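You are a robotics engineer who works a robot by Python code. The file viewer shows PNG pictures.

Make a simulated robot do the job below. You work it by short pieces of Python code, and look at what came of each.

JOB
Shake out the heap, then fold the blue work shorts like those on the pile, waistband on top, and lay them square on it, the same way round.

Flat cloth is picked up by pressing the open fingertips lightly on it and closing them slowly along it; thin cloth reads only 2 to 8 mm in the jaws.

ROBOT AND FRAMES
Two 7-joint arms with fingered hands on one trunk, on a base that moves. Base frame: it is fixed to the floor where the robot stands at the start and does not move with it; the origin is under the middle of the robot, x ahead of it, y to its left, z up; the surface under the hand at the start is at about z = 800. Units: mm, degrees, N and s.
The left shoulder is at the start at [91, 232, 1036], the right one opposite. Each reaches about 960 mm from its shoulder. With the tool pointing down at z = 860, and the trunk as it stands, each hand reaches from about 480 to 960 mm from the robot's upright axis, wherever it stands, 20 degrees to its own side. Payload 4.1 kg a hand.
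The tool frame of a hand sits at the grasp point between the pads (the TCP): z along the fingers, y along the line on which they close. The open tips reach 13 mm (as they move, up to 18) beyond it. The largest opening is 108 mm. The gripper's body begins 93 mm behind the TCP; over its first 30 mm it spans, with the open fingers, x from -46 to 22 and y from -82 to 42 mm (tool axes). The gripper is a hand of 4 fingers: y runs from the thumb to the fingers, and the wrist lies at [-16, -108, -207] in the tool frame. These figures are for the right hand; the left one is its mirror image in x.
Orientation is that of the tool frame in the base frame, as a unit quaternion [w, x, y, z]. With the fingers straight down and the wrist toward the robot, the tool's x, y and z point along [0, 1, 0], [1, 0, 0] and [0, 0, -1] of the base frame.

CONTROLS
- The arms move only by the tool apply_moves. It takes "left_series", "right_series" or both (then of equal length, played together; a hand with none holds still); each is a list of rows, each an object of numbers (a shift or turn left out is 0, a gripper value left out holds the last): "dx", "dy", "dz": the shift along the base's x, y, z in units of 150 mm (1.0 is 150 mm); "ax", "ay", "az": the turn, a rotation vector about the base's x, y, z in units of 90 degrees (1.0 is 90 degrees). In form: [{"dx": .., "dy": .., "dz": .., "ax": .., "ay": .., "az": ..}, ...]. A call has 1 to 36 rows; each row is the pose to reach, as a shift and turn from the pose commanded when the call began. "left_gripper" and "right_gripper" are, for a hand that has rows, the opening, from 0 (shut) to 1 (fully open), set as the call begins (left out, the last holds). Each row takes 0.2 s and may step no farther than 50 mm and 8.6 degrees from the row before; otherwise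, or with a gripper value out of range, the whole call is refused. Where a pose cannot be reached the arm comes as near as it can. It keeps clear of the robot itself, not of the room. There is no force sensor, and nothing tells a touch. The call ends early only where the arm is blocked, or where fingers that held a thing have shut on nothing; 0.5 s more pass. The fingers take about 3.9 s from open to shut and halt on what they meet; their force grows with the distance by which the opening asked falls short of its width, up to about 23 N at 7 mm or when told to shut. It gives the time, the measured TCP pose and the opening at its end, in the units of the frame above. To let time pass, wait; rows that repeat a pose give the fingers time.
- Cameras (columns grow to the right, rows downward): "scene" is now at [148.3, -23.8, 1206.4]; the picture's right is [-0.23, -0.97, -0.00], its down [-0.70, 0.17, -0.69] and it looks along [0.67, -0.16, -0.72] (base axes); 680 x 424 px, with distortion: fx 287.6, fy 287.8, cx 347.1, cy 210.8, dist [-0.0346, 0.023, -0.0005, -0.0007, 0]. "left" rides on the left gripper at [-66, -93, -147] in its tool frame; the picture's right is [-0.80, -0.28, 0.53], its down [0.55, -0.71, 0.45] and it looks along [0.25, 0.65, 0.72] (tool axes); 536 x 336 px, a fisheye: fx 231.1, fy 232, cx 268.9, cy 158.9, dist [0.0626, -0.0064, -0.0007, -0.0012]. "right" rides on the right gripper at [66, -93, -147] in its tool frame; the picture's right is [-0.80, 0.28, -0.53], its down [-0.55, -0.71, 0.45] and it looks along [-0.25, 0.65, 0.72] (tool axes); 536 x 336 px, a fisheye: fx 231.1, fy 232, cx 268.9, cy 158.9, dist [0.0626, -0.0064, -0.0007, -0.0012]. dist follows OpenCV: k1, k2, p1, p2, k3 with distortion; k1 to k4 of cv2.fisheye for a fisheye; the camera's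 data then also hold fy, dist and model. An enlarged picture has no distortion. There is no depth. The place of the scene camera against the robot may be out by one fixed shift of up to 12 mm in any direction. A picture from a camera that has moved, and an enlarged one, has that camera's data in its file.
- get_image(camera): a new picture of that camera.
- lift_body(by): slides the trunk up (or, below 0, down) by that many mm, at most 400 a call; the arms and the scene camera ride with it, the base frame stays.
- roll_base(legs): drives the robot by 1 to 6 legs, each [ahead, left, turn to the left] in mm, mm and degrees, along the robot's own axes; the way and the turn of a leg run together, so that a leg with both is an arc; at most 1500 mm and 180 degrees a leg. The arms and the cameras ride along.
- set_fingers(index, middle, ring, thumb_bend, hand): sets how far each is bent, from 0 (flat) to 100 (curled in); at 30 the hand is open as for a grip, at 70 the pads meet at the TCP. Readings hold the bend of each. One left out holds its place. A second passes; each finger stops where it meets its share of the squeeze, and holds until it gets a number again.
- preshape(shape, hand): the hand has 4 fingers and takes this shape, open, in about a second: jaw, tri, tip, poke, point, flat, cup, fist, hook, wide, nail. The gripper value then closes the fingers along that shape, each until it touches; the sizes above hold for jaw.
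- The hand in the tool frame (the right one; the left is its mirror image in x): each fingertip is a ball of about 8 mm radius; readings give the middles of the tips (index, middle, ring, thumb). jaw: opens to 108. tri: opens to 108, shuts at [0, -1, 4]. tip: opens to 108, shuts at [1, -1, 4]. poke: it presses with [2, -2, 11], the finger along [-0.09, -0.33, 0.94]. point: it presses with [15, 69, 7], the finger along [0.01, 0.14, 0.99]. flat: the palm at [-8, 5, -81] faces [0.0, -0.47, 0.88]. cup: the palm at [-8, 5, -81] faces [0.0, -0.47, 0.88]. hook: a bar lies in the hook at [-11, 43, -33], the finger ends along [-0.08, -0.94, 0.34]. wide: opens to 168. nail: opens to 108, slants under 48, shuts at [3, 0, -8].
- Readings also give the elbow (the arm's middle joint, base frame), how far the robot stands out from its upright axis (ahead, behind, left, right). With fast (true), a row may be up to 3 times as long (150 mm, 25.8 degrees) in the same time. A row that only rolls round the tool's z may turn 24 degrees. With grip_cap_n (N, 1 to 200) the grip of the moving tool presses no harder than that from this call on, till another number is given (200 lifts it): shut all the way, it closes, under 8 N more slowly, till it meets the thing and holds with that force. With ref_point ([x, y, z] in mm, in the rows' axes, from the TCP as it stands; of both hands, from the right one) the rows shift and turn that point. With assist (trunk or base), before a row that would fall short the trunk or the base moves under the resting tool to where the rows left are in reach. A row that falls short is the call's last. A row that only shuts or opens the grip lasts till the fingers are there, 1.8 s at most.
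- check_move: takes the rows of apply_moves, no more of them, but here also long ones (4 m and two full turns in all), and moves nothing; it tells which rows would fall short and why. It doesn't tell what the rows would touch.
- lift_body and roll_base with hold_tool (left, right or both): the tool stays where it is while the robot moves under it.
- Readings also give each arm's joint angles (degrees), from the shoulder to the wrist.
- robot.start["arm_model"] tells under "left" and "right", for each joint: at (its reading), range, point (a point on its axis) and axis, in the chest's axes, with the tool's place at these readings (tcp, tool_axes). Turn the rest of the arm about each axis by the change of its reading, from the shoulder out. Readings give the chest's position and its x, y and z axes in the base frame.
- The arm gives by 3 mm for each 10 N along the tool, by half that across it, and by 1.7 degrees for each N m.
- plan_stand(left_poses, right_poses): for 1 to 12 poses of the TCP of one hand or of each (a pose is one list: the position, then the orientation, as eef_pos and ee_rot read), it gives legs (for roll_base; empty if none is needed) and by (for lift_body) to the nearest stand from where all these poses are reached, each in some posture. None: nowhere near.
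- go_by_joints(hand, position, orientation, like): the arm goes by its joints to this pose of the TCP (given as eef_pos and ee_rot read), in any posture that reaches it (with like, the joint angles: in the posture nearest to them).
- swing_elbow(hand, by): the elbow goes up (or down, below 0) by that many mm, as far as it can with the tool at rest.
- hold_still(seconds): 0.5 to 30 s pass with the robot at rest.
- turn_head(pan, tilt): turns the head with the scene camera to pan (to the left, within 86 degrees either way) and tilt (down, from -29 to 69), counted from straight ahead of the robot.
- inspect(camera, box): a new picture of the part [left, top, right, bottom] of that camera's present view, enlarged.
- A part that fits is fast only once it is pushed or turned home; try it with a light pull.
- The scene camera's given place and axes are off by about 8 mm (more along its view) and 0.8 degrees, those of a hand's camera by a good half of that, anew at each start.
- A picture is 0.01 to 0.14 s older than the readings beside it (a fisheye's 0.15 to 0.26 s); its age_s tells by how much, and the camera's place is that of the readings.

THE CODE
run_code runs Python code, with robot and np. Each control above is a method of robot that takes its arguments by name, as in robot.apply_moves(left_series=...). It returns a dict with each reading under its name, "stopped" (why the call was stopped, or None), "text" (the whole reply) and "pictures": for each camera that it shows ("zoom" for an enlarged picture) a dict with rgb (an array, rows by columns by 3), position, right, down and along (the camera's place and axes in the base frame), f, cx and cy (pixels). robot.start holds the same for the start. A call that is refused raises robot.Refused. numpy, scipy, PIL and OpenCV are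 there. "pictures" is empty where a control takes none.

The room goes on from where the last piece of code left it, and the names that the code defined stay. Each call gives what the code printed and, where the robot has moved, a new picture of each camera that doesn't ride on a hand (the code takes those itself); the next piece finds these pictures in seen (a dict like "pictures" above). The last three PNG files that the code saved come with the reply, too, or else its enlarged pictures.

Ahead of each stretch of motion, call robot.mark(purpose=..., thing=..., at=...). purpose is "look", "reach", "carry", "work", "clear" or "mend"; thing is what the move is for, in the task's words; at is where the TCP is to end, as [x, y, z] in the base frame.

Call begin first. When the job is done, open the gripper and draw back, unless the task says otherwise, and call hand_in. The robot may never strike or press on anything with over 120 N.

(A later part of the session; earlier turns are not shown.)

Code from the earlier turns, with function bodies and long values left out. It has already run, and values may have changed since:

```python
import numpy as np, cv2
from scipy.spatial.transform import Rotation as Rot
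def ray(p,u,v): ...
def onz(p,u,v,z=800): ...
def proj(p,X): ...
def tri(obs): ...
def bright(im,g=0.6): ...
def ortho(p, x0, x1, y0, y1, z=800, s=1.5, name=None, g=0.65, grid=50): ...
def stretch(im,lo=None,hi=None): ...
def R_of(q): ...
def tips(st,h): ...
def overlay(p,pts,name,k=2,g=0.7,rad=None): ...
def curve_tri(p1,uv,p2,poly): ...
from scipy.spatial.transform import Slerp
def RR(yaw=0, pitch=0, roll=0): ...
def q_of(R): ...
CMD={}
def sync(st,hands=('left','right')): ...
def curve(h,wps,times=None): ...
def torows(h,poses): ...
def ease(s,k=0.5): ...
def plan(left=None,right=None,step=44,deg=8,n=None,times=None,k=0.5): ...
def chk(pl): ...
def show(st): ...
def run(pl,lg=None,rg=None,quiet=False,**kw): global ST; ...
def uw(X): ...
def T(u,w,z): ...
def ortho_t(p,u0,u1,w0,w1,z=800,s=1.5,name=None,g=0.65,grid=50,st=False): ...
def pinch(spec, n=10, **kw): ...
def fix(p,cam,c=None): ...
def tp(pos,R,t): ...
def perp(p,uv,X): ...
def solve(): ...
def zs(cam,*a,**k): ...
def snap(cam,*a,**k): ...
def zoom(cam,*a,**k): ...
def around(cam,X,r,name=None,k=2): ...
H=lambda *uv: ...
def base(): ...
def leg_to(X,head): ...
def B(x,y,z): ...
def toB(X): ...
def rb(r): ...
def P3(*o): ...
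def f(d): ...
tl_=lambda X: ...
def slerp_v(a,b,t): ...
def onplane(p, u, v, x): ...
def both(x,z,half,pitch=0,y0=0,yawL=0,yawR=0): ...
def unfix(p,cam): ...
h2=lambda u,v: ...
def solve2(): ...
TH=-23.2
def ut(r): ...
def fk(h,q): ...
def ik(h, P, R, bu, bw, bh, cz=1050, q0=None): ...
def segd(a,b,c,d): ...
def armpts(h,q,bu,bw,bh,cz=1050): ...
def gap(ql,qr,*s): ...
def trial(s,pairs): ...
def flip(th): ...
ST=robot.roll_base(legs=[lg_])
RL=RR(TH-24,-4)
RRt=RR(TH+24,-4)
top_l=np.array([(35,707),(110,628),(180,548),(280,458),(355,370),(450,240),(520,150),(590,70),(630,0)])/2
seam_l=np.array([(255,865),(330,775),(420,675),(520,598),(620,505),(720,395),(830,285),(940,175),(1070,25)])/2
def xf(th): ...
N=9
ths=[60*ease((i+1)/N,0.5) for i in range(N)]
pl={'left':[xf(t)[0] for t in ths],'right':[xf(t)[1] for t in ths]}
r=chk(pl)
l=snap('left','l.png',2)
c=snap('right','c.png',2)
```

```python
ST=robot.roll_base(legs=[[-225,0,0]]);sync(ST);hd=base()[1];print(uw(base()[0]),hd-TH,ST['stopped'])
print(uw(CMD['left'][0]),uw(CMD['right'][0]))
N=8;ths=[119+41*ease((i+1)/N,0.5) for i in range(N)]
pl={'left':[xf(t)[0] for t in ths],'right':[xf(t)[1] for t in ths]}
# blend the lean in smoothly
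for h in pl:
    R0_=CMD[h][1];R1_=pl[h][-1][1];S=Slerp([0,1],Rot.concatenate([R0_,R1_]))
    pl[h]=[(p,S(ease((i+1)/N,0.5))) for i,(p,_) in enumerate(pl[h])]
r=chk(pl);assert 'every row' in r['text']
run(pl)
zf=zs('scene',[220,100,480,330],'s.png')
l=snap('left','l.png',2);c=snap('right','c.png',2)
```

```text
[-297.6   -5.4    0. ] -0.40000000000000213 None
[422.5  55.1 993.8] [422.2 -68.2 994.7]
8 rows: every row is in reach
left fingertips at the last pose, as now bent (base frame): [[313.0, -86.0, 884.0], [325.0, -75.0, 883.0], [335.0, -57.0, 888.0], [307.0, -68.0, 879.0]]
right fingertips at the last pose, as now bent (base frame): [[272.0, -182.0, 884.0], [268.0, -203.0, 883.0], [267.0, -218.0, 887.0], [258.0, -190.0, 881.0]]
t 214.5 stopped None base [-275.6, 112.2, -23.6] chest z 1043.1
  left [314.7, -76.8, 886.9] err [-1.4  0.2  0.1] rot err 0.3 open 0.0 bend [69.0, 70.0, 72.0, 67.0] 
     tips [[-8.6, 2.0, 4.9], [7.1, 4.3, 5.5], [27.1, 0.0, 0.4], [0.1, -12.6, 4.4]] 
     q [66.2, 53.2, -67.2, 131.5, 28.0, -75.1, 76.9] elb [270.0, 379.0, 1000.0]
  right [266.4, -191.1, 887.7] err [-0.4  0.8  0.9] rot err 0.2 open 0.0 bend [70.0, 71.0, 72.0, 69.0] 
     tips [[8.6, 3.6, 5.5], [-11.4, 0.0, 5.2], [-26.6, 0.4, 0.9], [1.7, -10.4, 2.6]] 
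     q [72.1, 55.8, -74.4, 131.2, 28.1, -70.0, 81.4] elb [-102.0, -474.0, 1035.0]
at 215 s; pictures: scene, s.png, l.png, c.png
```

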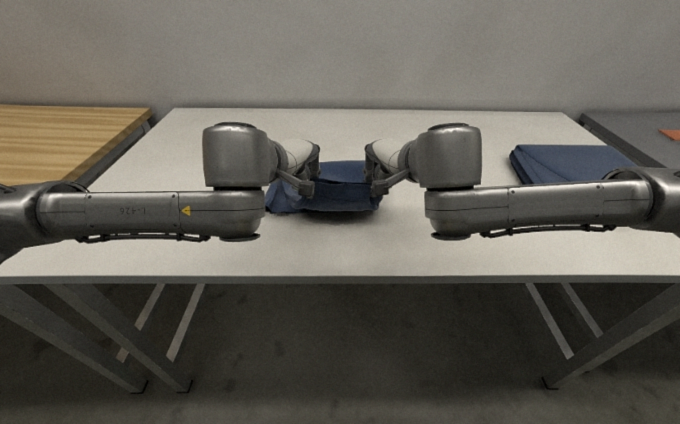

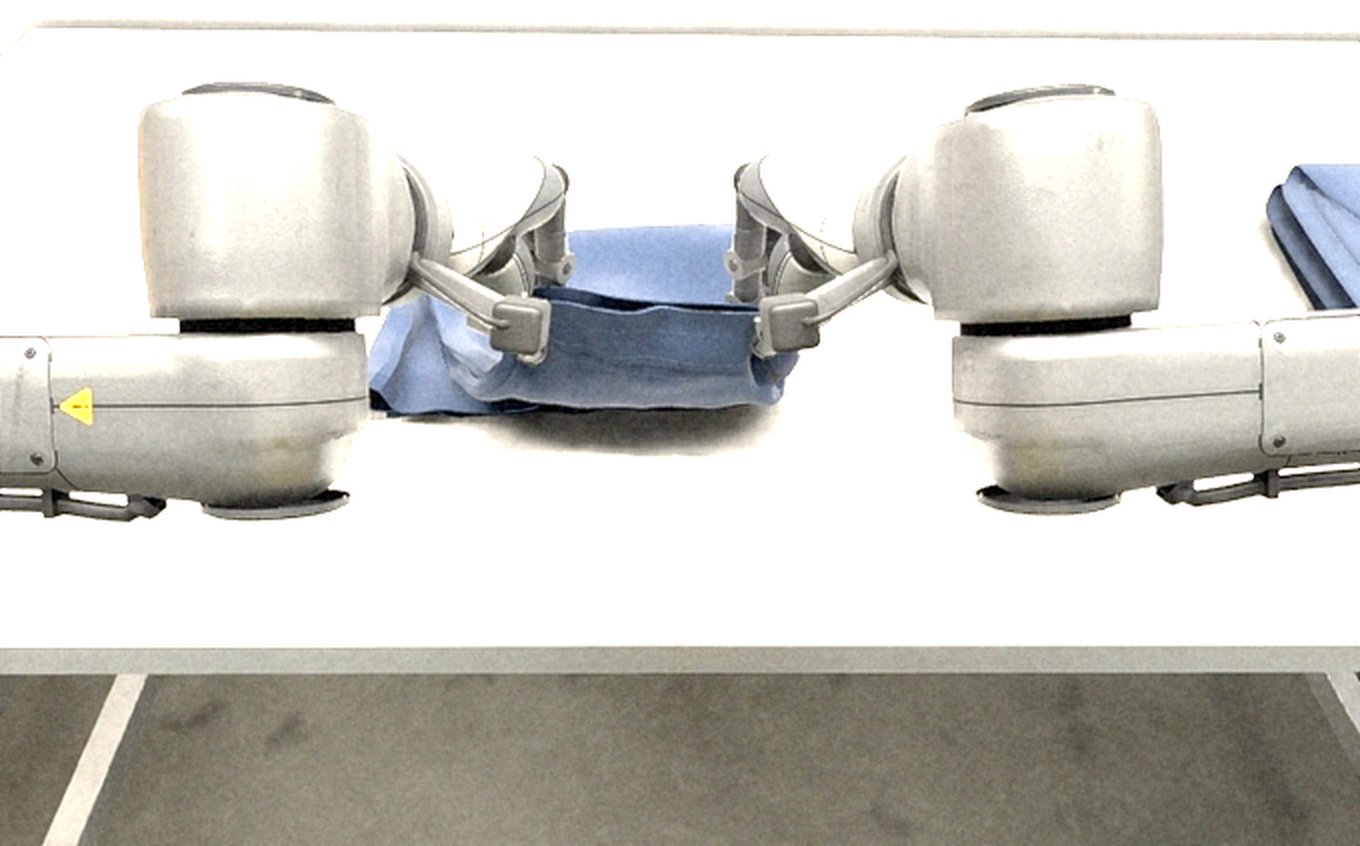

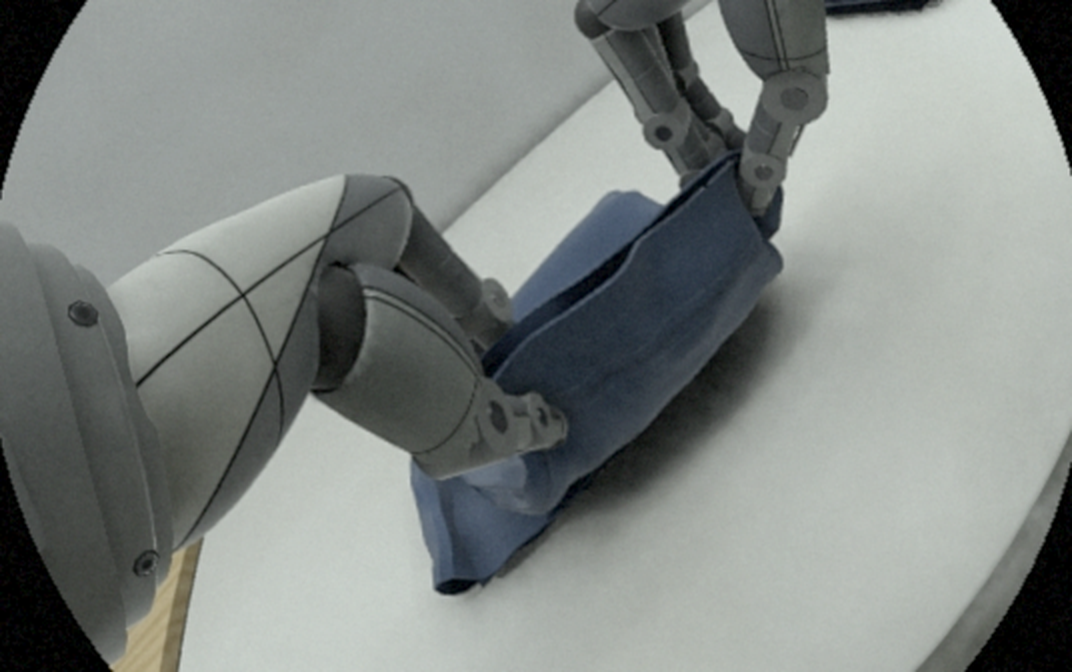

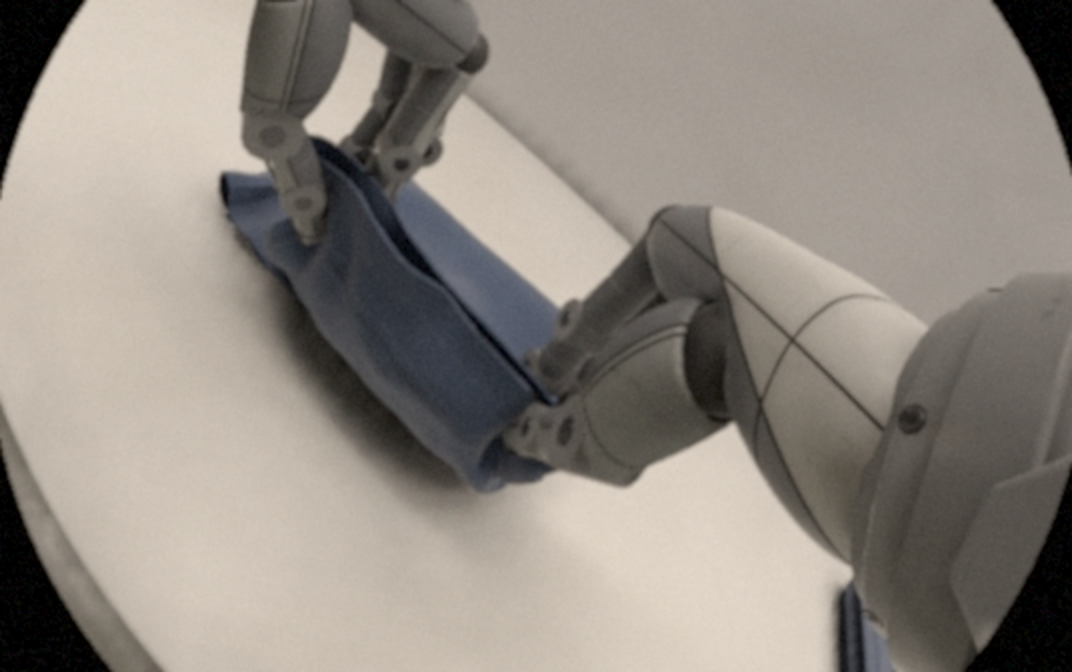

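```python
for uv in [(580,231),(650,227),(725,225)]:
    print([uw(onz(zf,*H(*uv),z)).round(0) for z in (820,830,840)])
for uv in [(372,388),(390,413),(480,413)]: print('hem',uw(onz(zf,*H(*uv),803)).round(0))
print('fold right corner from left cam',[uw(onz(l,*H(618,191),z)).round(0) for z in (820,830,840)])
print('hem corner l',uw(onz(l,*H(437,587),810)), 'c',uw(onz(c,*H(222,180),812)))
print(ut(tri([(l,*H(437,587)),(c,*H(222,182))])))
fold_l=np.array([(512,295),(550,255),(585,220),(612,193),(640,195)])/2
for uv in [(650,227),(725,225)]: print(ut(curve_tri(zf,H(*uv),l,fold_l)))
fold_c=np.array([(410,183),(450,218),(500,258),(555,305)])/2
for uv in [(580,231),(650,227)]: print(ut(curve_tri(zf,H(*uv),c,fold_c)))
```

```text
[array([520.,  43., 820.]), array([504.,  42., 830.]), array([489.,  41., 840.])]
[array([526.,  -9., 820.]), array([510.,  -9., 830.]), array([495.,  -9., 840.])]
[array([530., -66., 820.]), array([514., -64., 830.]), array([498., -63., 840.])]
hem [360. 169. 803.]
hem [337. 153. 803.]
hem [337.  97. 803.]
fold right corner from left cam [array([ 537., -116.,  820.]), array([ 516., -107.,  830.]), array([495., -98., 840.])]
hem corner l [351.5 179.7 810. ] c [340.1 173.3 812. ]
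([344.7, 175.9, 811.4], [3.9, 3.9])
([483.5, -9.2, 846.7], [0.4, 0.4])
([493.6, -62.5, 842.7], [0.1, 0.1])
([523.5, 43.3, 818.2], [0.3, 0.3])
([508.2, -8.7, 831.0], [0.5, 0.5])
at 215 s; pictures: none, as the robot has not moved
```

```python
Le=(T(306,54,833),RR(TH-20,28));Re=(T(297,-72,833),RR(TH+20,28))
p1=plan(left=[Le],right=[Re],n=5,step=18)
Lr=[];Rr=[]
for i,(du,dw,dz) in enumerate([(2,1,0),(5,2,0),(9,4,0),(13,6,0),(18,8,0),(24,12,0),(32,19,0),(42,30,0),(52,43,4),(58,53,18),(56,58,40),(46,60,62)]):
    Lr.append((T(306-du,54+dw,833+dz),RR(TH-20,28-1.6*i)));Rr.append((T(297-du,-72-dw,833+dz),RR(TH+20,28-1.6*i)))
p2={'left':Lr,'right':Rr}
r=chk({h:p1[h]+p2[h] for h in p1});assert 'every row' in r['text']
run(p1,quiet=True)
l0=snap('left','l.png',2)
robot.mark(purpose='clear',thing='waistband of the blue work shorts',at=[float(x) for x in Rr[-1][0]])
run(p2,lg=0.45,rg=0.45)
zf=zs('scene',[260,130,440,250],'s.png')
c=snap('right','c.png',2)
```

```text
17 rows: every row is in reach
left fingertips at the last pose, as now bent (base frame): [[280.0, -6.0, 891.0], [292.0, 4.0, 891.0], [302.0, 23.0, 896.0], [275.0, 11.0, 889.0]]
right fingertips at the last pose, as now bent (base frame): [[183.0, -211.0, 891.0], [179.0, -231.0, 890.0], [177.0, -246.0, 895.0], [170.0, -218.0, 890.0]]
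t 219.2 stopped None base [-275.6, 112.2, -23.7] chest z 1042.5
  left [284.0, 2.3, 895.4] err [ 0.1 -0.1  0.4] rot err 0.3 open 48.1 bend [52.0, 52.0, 52.0, 52.0] 
     tips [[-9.4, 31.8, 5.0], [9.3, 32.4, 4.5], [27.4, 31.9, -0.4], [2.9, -32.2, 3.5]] 
     q [65.6, 64.8, -63.7, 142.5, 39.8, -76.5, 76.8] elb [251.0, 446.0, 1035.0]
  right [178.6, -220.8, 895.5] err [-0.1 -0.6  0.5] rot err 0.1 open 47.8 bend [52.0, 52.0, 52.0, 52.0] 
     tips [[8.4, 31.8, 3.9], [-9.1, 32.1, 3.9], [-27.1, 32.6, -0.4], [-2.9, -33.3, 2.8]] 
     q [100.8, 71.5, -108.1, 142.7, 31.5, -55.2, 97.7] elb [-170.0, -481.0, 1190.0]
at 219 s; pictures: scene, l.png, s.png, c.png
```

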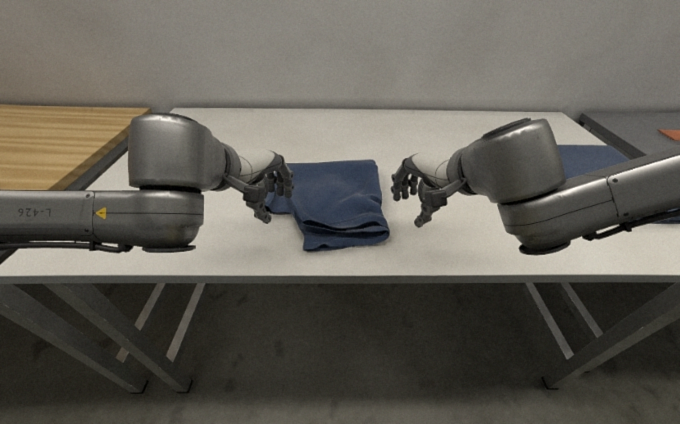

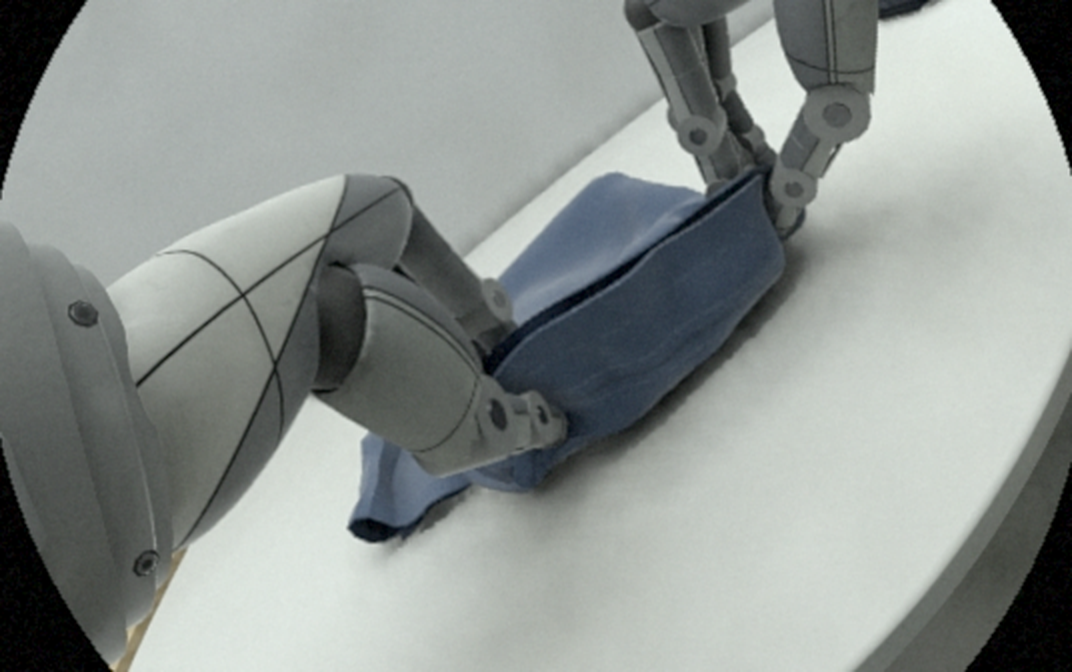

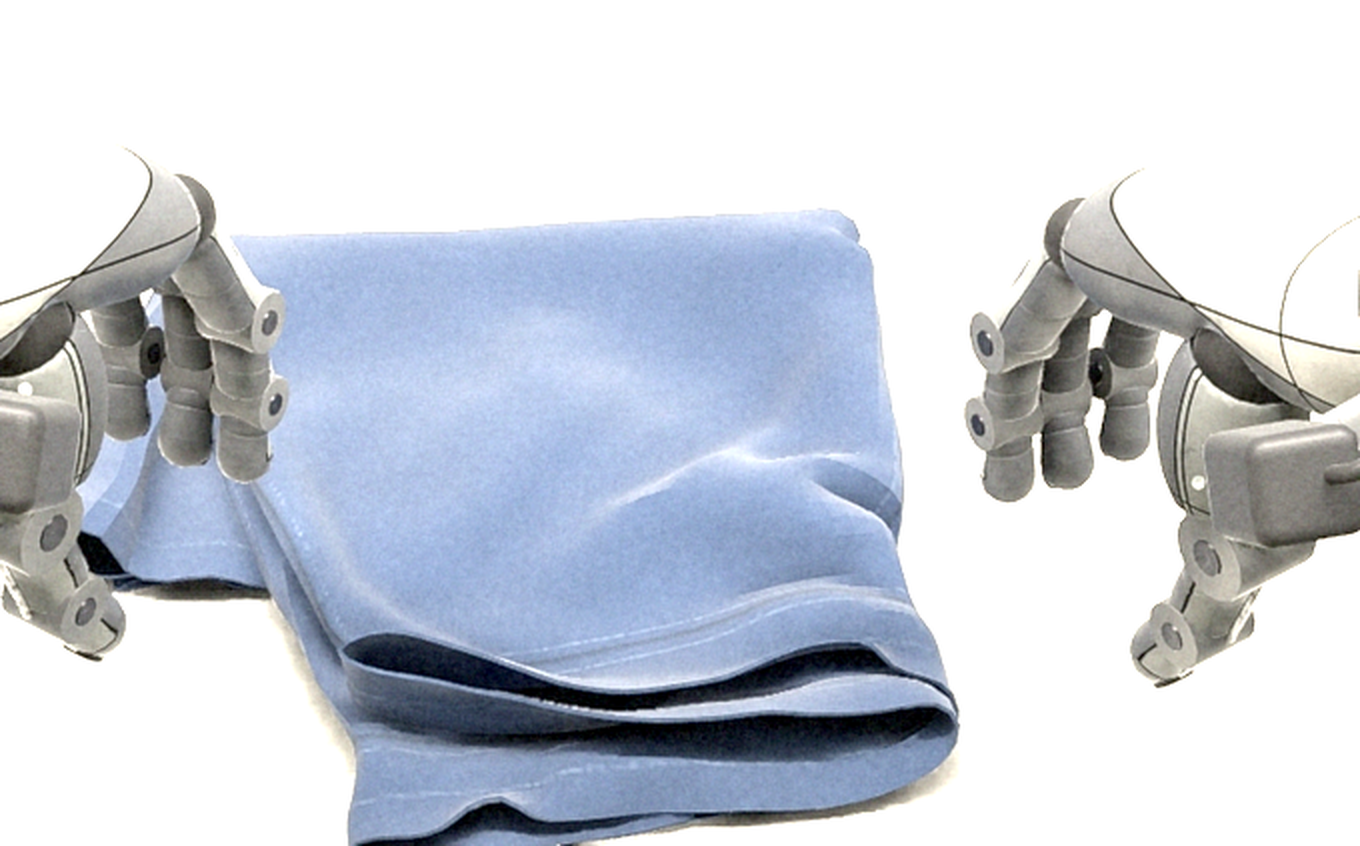

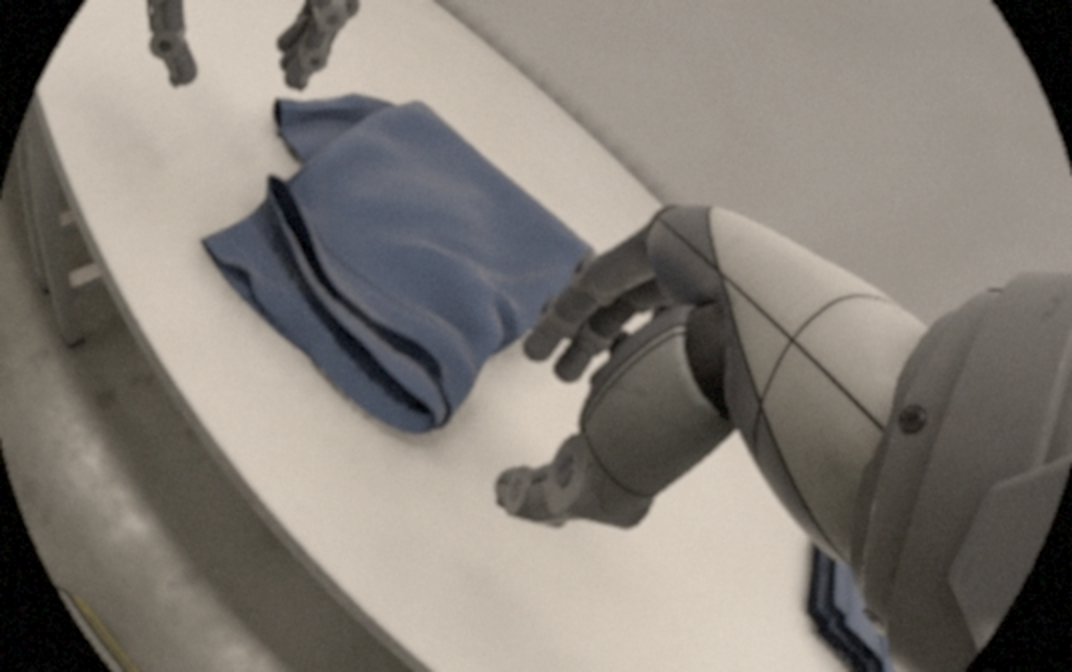

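```python
zf=zs('scene',[260,140,440,262],'s.png')
l=around('left',T(390,20,820),110,'l.png');c=around('right',T(390,20,820),130,'c.png')
```

```text
at 219 s; pictures: s.png, l.png, c.png
```

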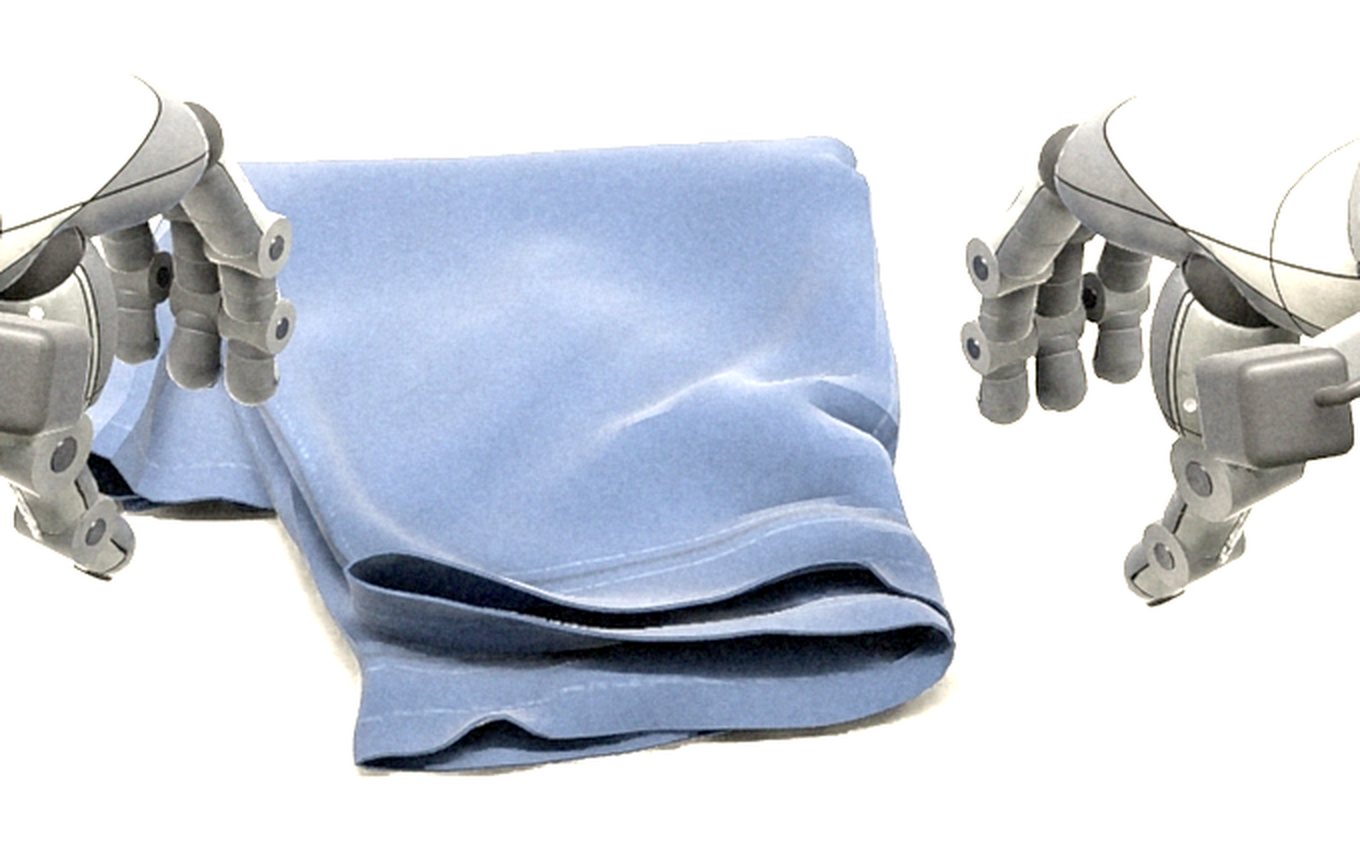

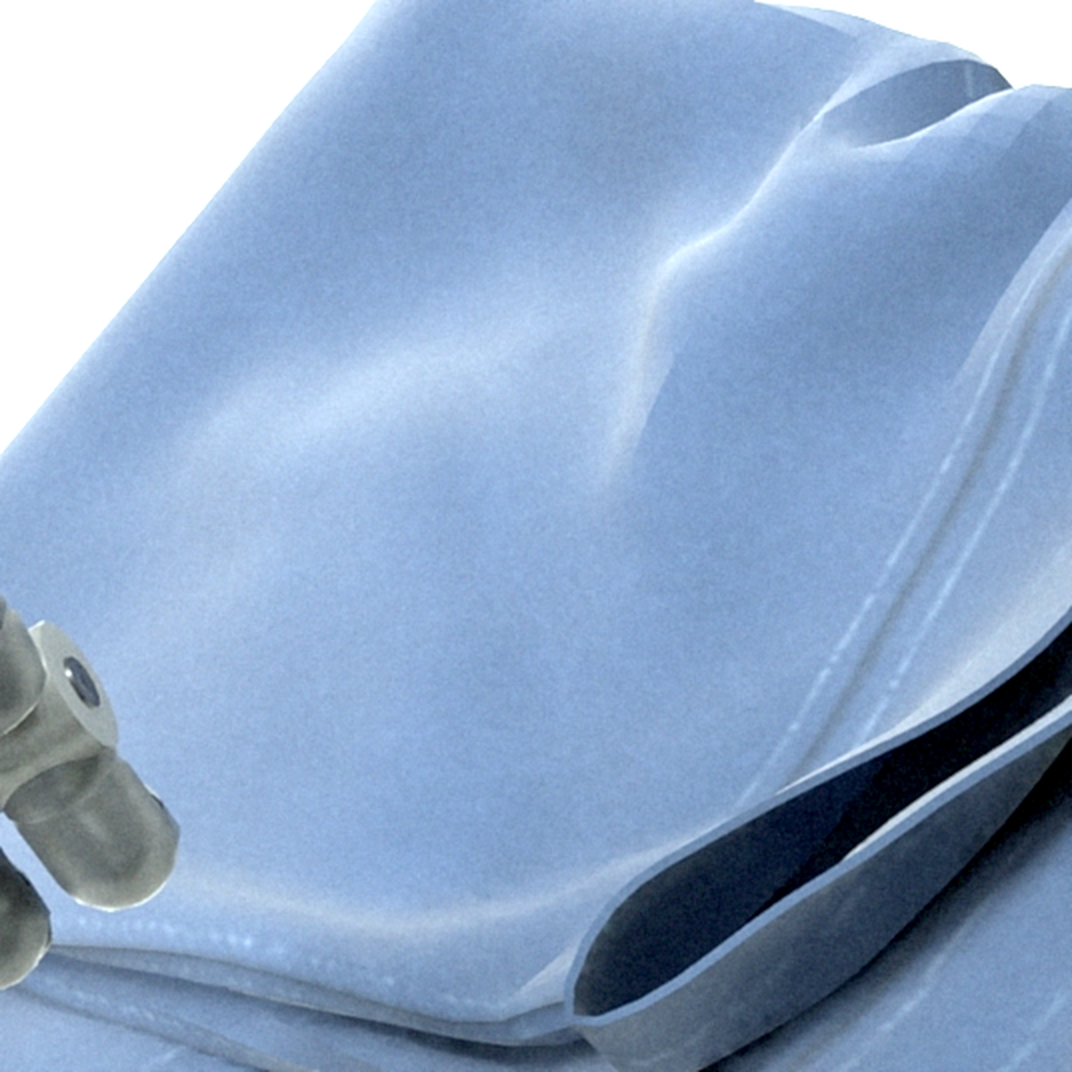

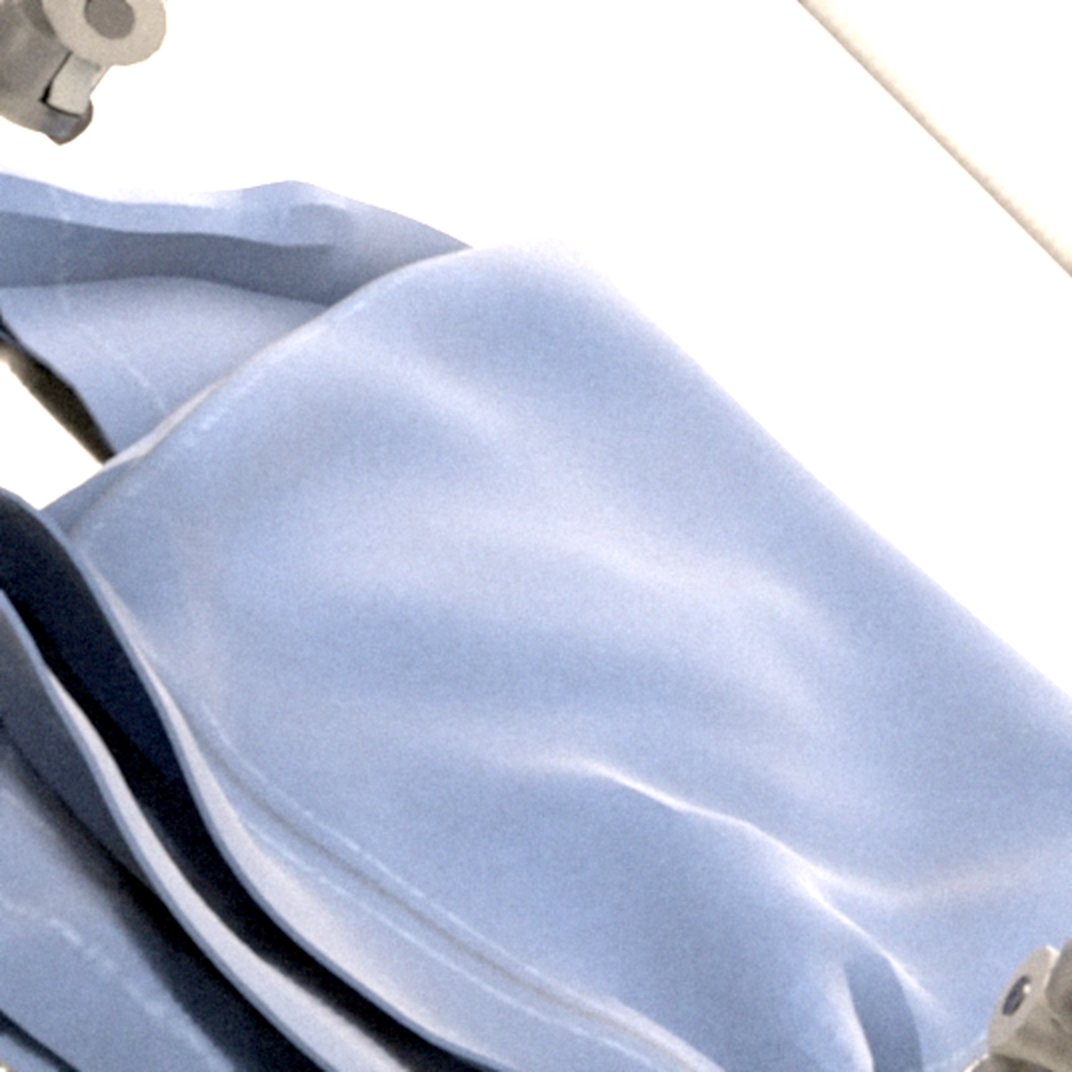

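```python
print('upper corner',ut(tri([(zf,*H(348,577)),(l,*H(570,1018))])))
print('lower corner',uw(onz(zf,*H(356,765),805)).round(0))
print('lower edge',[uw(onz(zf,*H(*uv),805)).round(0) for uv in [(600,750),(800,727),(900,705)]])
print('right end',[uw(onz(zf,*H(952,645),z)).round(0) for z in (810,820,830)])
print('hem',[uw(onz(zf,*H(*uv),803)).round(0) for uv in [(110,500),(200,510),(270,512)]])
fold_l=np.array([(0,462),(100,335),(200,215),(300,95),(378,0)])/2
fold_c=np.array([(560,245),(620,295),(720,390),(850,510),(960,605),(1070,695)])/2
for uv in [(260,163),(400,160),(500,156),(600,151),(700,144),(800,137)]:
    print(uv,ut(curve_tri(zf,H(*uv),l,fold_l)),ut(curve_tri(zf,H(*uv),c,fold_c)),uw(onz(zf,*H(*uv),825)).round(0))
seam_l=np.array([(790,780),(850,680),(910,580),(960,490),(1000,400),(1030,310),(1070,255)])/2
for uv in [(560,585),(650,563),(720,540),(780,513)]: print('band seam',ut(curve_tri(zf,H(*uv),l,seam_l)))
top_l=np.array([(570,1018),(580,950),(640,880),(740,820),(850,760),(960,705),(1070,610)])/2
for uv in [(400,553),(470,567),(560,597),(620,610)]: print('top edge',ut(curve_tri(zf,H(*uv),l,top_l)))
ortho_t(zf,200,580,-160,220,z=818,s=2.4,name='a.png',st=True)
```

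```text
upper corner ([277.5, 72.4, 828.5], [2.0, 2.0])
lower corner [222.  67. 805.]
lower edge [array([228.,  -2., 805.]), array([237., -61., 805.]), array([245., -91., 805.])]
right end [array([ 265., -109.,  810.]), array([ 256., -106.,  820.]), array([ 246., -104.,  830.])]
hem [array([337., 160., 803.]), array([332., 130., 803.]), array([331., 107., 803.])]
(260, 163) ([288.9, 81.6, 950.5], [12.4, 12.4]) ([508.7, 131.9, 823.3], [0.1, 0.1]) [506. 131. 825.]
(400, 160) ([418.2, 64.0, 878.2], [4.4, 4.4]) ([497.5, 76.2, 831.9], [0.2, 0.2]) [509.  78. 825.]
(500, 156) ([483.3, 37.2, 843.4], [0.1, 0.1]) ([501.1, 38.3, 832.2], [0.2, 0.2]) [512.  39. 825.]
(600, 151) ([471.4, -0.2, 853.1], [0.1, 0.1]) ([493.6, 0.1, 839.4], [0.2, 0.2]) [516.   0. 825.]
(700, 144) ([477.3, -36.8, 852.9], [0.1, 0.1]) ([488.0, -37.5, 846.4], [0.3, 0.3]) [522. -39. 825.]
(800, 137) ([487.4, -74.1, 850.5], [0.7, 0.7]) ([410.2, -64.3, 891.4], [5.9, 5.9]) [527. -78. 825.]
band seam ([318.2, 11.7, 782.8], [0.1, 0.1])
band seam ([320.5, -17.9, 790.5], [0.1, 0.1])
band seam ([318.4, -40.4, 803.1], [0.0, 0.0])
band seam ([321.0, -59.6, 812.8], [0.1, 0.1])
top edge ([292.5, 59.5, 821.6], [0.1, 0.1])
top edge ([325.5, 41.8, 783.8], [0.0, 0.0])
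top edge ([392.9, 15.1, 702.2], [0.0, 0.0])
top edge ([293.8, -8.1, 795.6], [0.1, 0.1])
at 219 s; pictures: a.png
```

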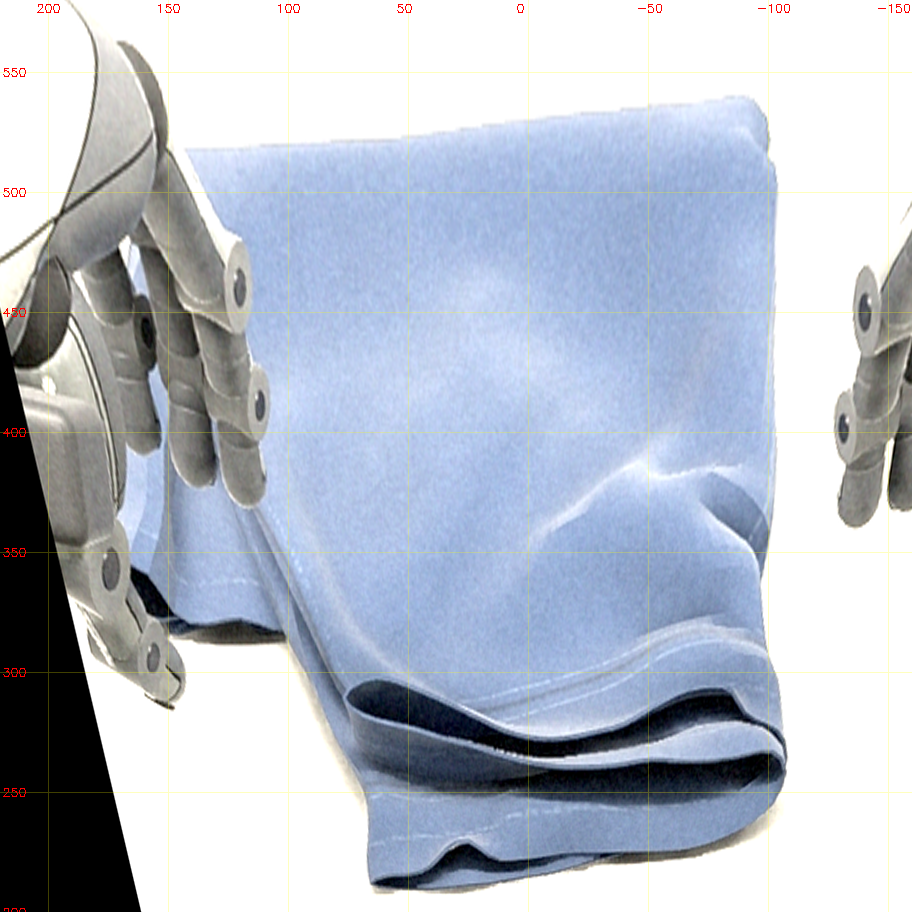

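```python
RL=RR(TH-12,-13);RRt=RR(TH+8,-13)
pl=plan(left=[(T(400,116,905),RR(TH-16,-2)),(T(497,112,882),RL)],right=[(T(400,-100,905),RR(TH+14,-2)),(T(503,-62,882),RRt)]);r=chk(pl)
assert 'every row' in r['text']
robot.mark(purpose='reach',thing='fold of the folded blue work shorts',at=[float(x) for x in T(497,-62,824)])
run(pl,lg=0.58,rg=0.58)
print([uw(t).round(0) for t in tips(ST,'left')]);print([uw(t).round(0) for t in tips(ST,'right')])
zf=zs('scene',[260,130,440,252],'s.png')
l=around('left',T(490,90,820),80,'l.png');c=around('right',T(495,-50,820),80,'c.png')
```

```text
8 rows: every row is in reach
left fingertips at the last pose, as now bent (base frame): [[520.0, -117.0, 871.0], [531.0, -102.0, 872.0], [542.0, -88.0, 876.0], [477.0, -72.0, 887.0]]
right fingertips at the last pose, as now bent (base frame): [[470.0, -253.0, 871.0], [465.0, -271.0, 871.0], [462.0, -289.0, 875.0], [406.0, -249.0, 887.0]]
t 221.9 stopped None base [-275.6, 112.3, -23.6] chest z 1038.9
  left [501.4, -92.1, 881.9] err [ 0.5  0.7 -0.1] rot err 0.3 open 60.6 bend [47.0, 47.0, 47.0, 48.0] 
     tips [[-9.0, 39.7, 5.2], [9.0, 39.1, 3.9], [27.3, 39.7, 0.4], [3.9, -38.9, 2.8]] 
     q [84.7, 39.3, -68.5, 74.4, 74.5, -75.3, 41.6] elb [283.0, 252.0, 1071.0]
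  right [438.1, -254.7, 881.0] err [ 0.2  0.4 -1. ] rot err 0.3 open 61.2 bend [47.0, 47.0, 47.0, 47.0] 
     tips [[9.6, 38.9, 3.1], [-9.3, 39.7, 4.8], [-26.5, 40.1, 0.4], [-4.1, -39.0, 2.5]] 
     q [104.9, 31.2, -103.4, 67.3, 99.4, -56.0, 48.7] elb [37.0, -314.0, 1170.0]
[array([532.,  96., 868.]), array([536., 114., 869.]), array([541., 131., 873.]), array([460., 125., 888.])]
[array([538., -47., 869.]), array([542., -65., 867.]), array([545., -82., 872.]), array([465., -71., 887.])]
at 222 s; pictures: scene, s.png, l.png, c.png
```

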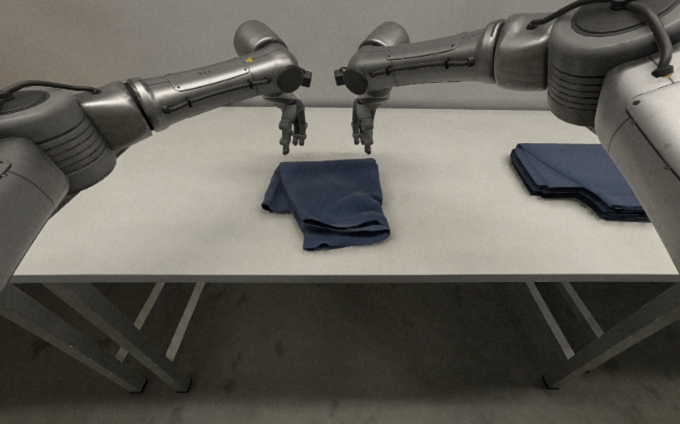

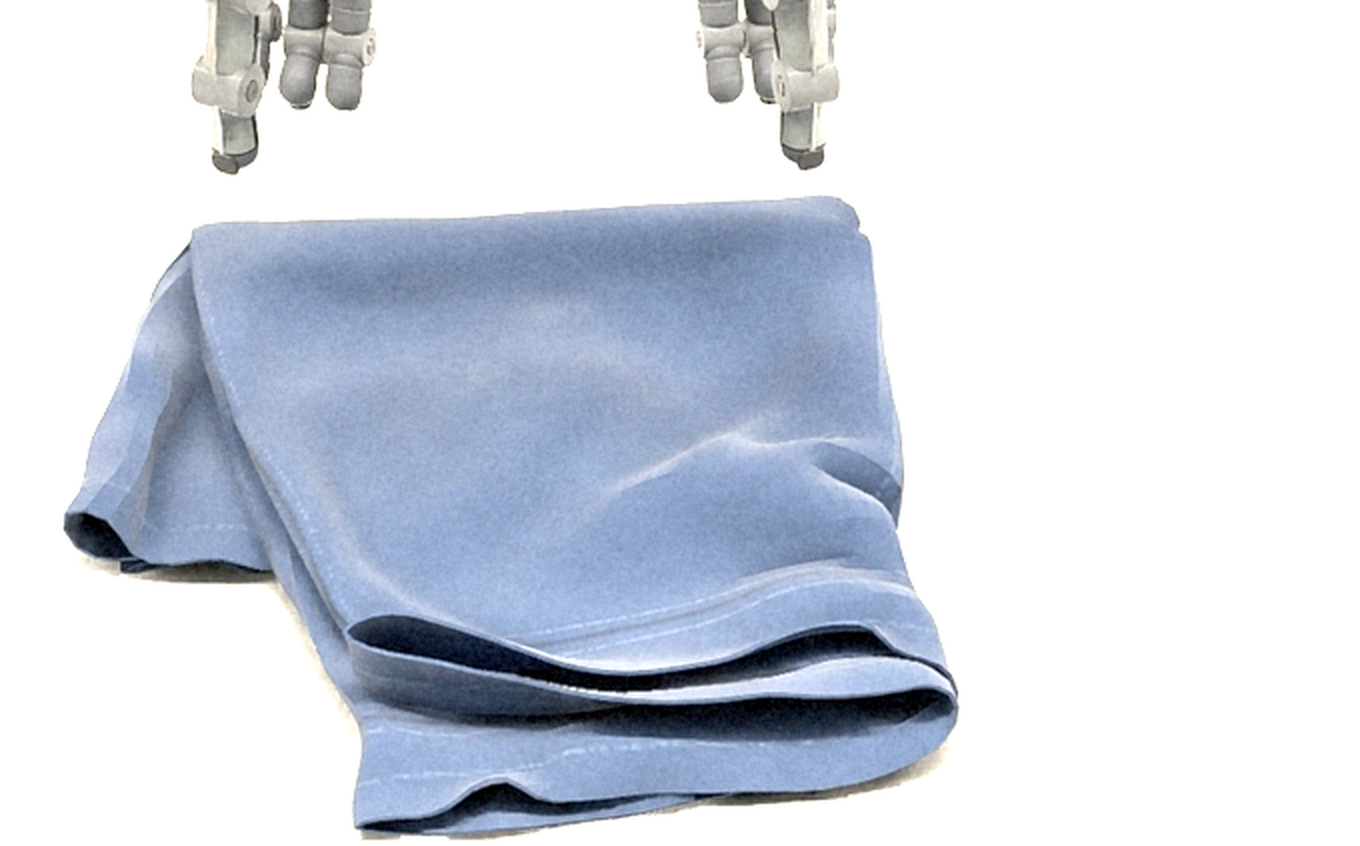

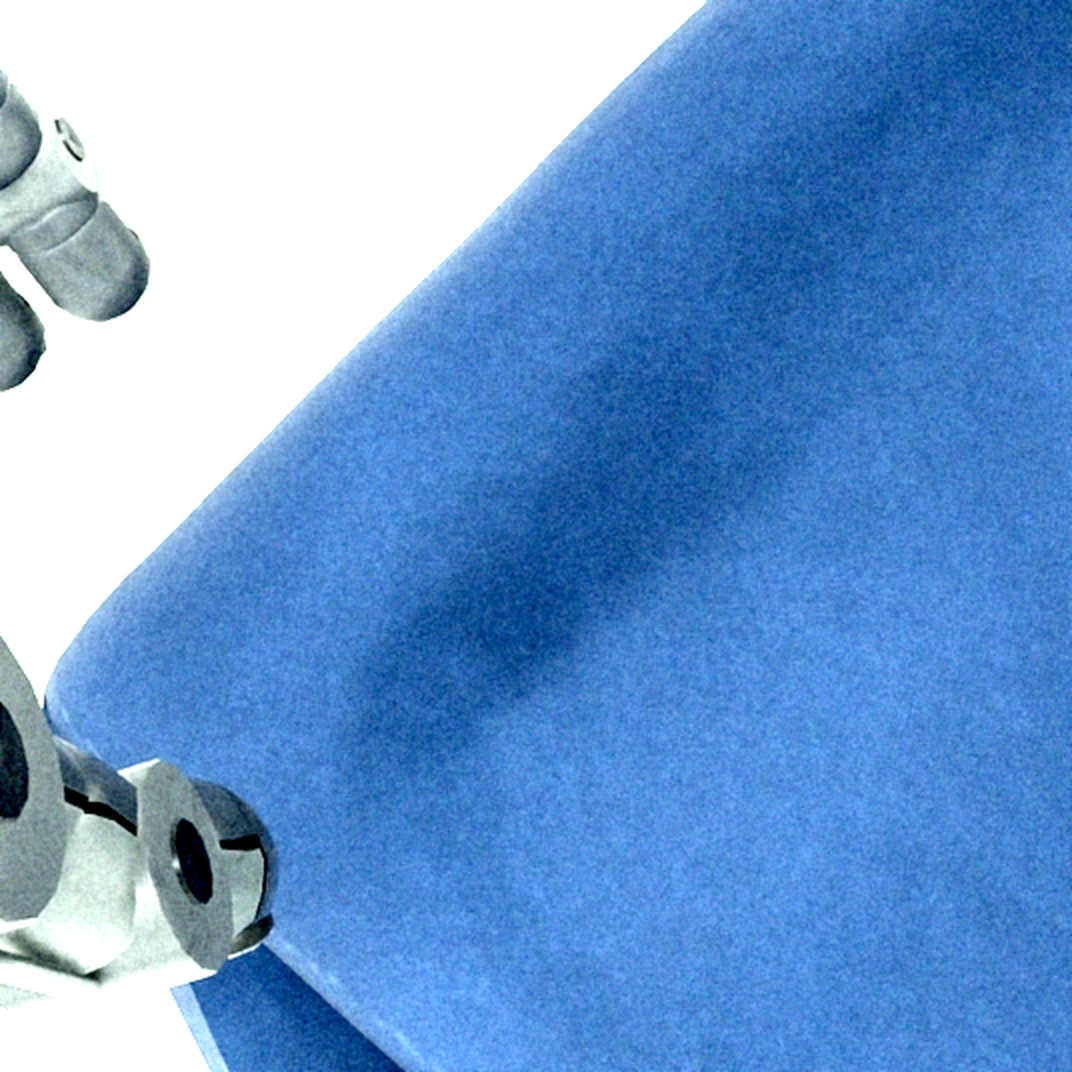

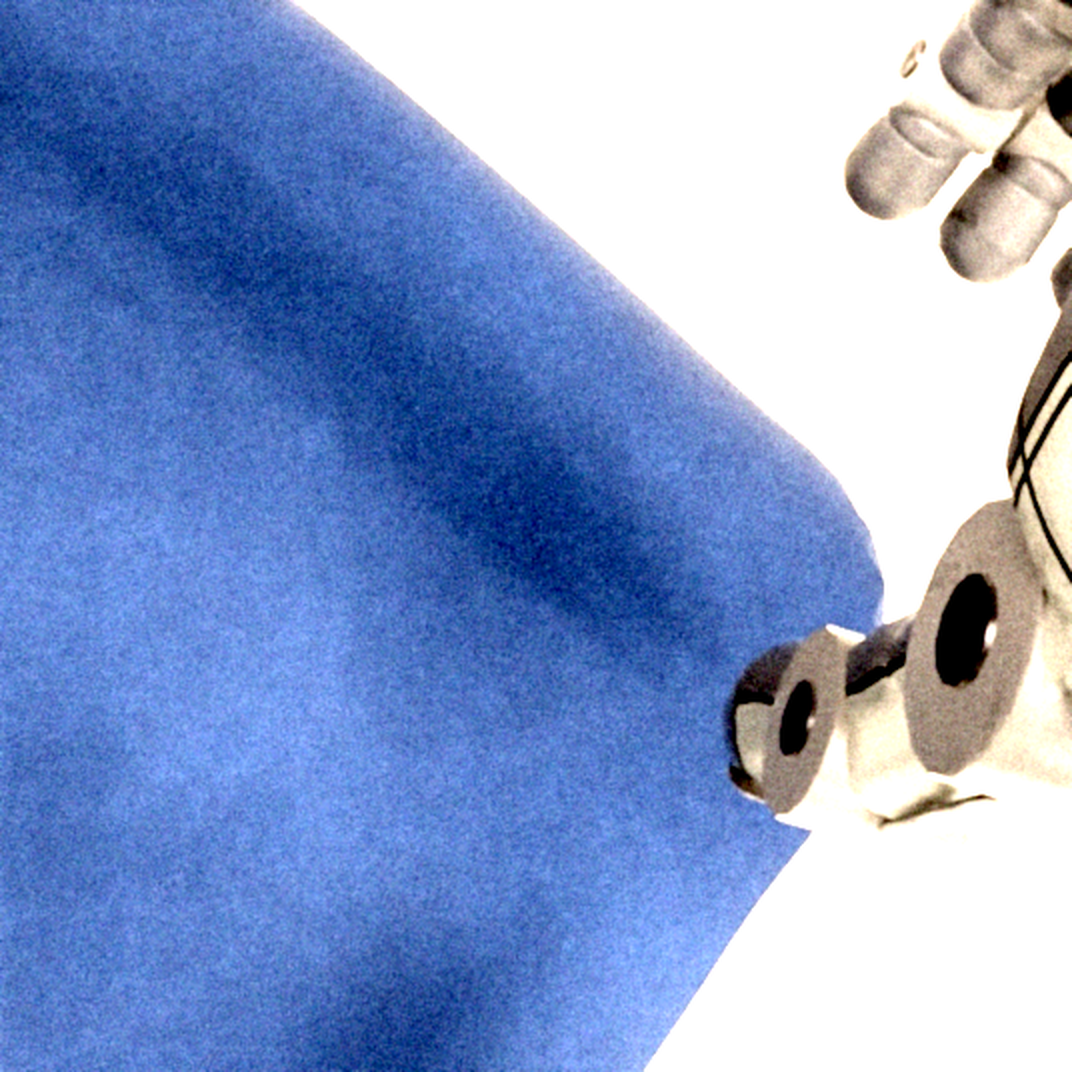

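```python
print(uw(np.array(l['position'])),uw(np.array(c['position'])))
for uv in [(47,700),(90,620),(250,455),(450,255),(700,8)]: print('l',[uw(onz(l,*H(*uv),z)).round(0) for z in (815,825)])
for uv in [(290,3),(550,222),(750,400),(830,475),(883,590)]: print('c',[uw(onz(c,*H(*uv),z)).round(0) for z in (815,825)])
for uv in [(270,940),(410,1065)]: print('l top side edge',uw(onz(l,*H(*uv),825)).round(0))
for uv in [(808,832),(645,1070)]: print('c right edge',uw(onz(c,*H(*uv),820)).round(0))
print('left end',ut(tri([(l,*H(48,705)),(zf,*H(195,232))])))
print('right end',ut(tri([(c,*H(860,520)),(zf,*H(845,203))])))
```

```text
[ 421.5   63.7 1044.1] [ 433.7   -3.3 1051.7]
l [array([512., 160., 815.]), array([508., 156., 825.])]
l [array([517., 146., 815.]), array([512., 142., 825.])]
l [array([518., 108., 815.]), array([514., 106., 825.])]
l [array([519.,  63., 815.]), array([515.,  63., 825.])]
l [array([520.,  10., 815.]), array([516.,  12., 825.])]
c [array([517.,  38., 815.]), array([514.,  36., 825.])]
c [array([517., -17., 815.]), array([513., -16., 825.])]
c [array([515., -63., 815.]), array([512., -61., 825.])]
c [array([514., -83., 815.]), array([510., -79., 825.])]
c [array([ 504., -102.,  815.]), array([501., -98., 825.])]
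l top side edge [459. 148. 825.]
l top side edge [436. 141. 825.]
c right edge [ 465. -110.  820.]
c right edge [ 426. -105.  820.]
left end ([509.2, 157.8, 819.2], [0.7, 0.7])
right end ([505.7, -89.0, 834.3], [4.2, 4.2])
at 222 s; pictures: none, as the robot has not moved
```

```python
run(plan(left=[(T(495,115,824.5),RL)],right=[(T(494,-63,824.5),RRt)],step=22),quiet=True)
l0=around('left',T(490,100,820),80,'l0.png')
zp=[824,823.5,823,822.5,822,822,822,823,824,825,826,826]
pl={}
for h in ('left','right'):
    p,R=CMD[h];y=R.apply([0,1,0]);y[2]=0;y/=np.linalg.norm(y);L=[]
    for i,z in enumerate(zp):
        q=p-y*12*min(1,(i+1)/9);q[2]=z;L.append((q,R))
    pl[h]=L
run(pl,lg=0,rg=0)
print([uw(t).round(0) for t in tips(ST,'left')]);print([uw(t).round(0) for t in tips(ST,'right')])
zf=zs('scene',[260,130,440,252],'s.png')
l=snap('left','l.png',2);c=snap('right','c.png',2)
```

```text
t 226.7 stopped None base [-275.6, 112.2, -23.6] chest z 1042.8
  left [490.3, -82.8, 827.3] err [-0.2 -0.4  1.3] rot err 0.3 open 0.0 bend [70.0, 70.0, 71.0, 67.0] 
     tips [[-7.1, 4.2, 5.1], [10.5, 4.9, 4.7], [27.4, 1.6, 1.2], [-0.1, -16.0, 3.8]] 
     q [79.0, 40.2, -69.3, 79.3, 69.8, -72.1, 45.0] elb [284.0, 269.0, 1040.0]
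  right [418.4, -248.7, 826.3] err [0.7 0.7 0.3] rot err 0.3 open 2.6 bend [70.0, 70.0, 71.0, 61.0] 
     tips [[10.2, 3.8, 4.5], [-8.2, 3.8, 4.2], [-26.7, 0.0, 0.8], [-1.6, -24.3, 3.9]] 
     q [102.0, 32.7, -106.7, 75.3, 92.9, -50.5, 57.0] elb [33.0, -330.0, 1156.0]
[array([485., 110., 821.]), array([489., 126., 822.]), array([490., 144., 826.]), array([467., 120., 827.])]
[array([484., -53., 821.]), array([486., -72., 821.]), array([486., -90., 826.]), array([458., -69., 828.])]
at 227 s; pictures: scene, s.png, l.png, c.png
```

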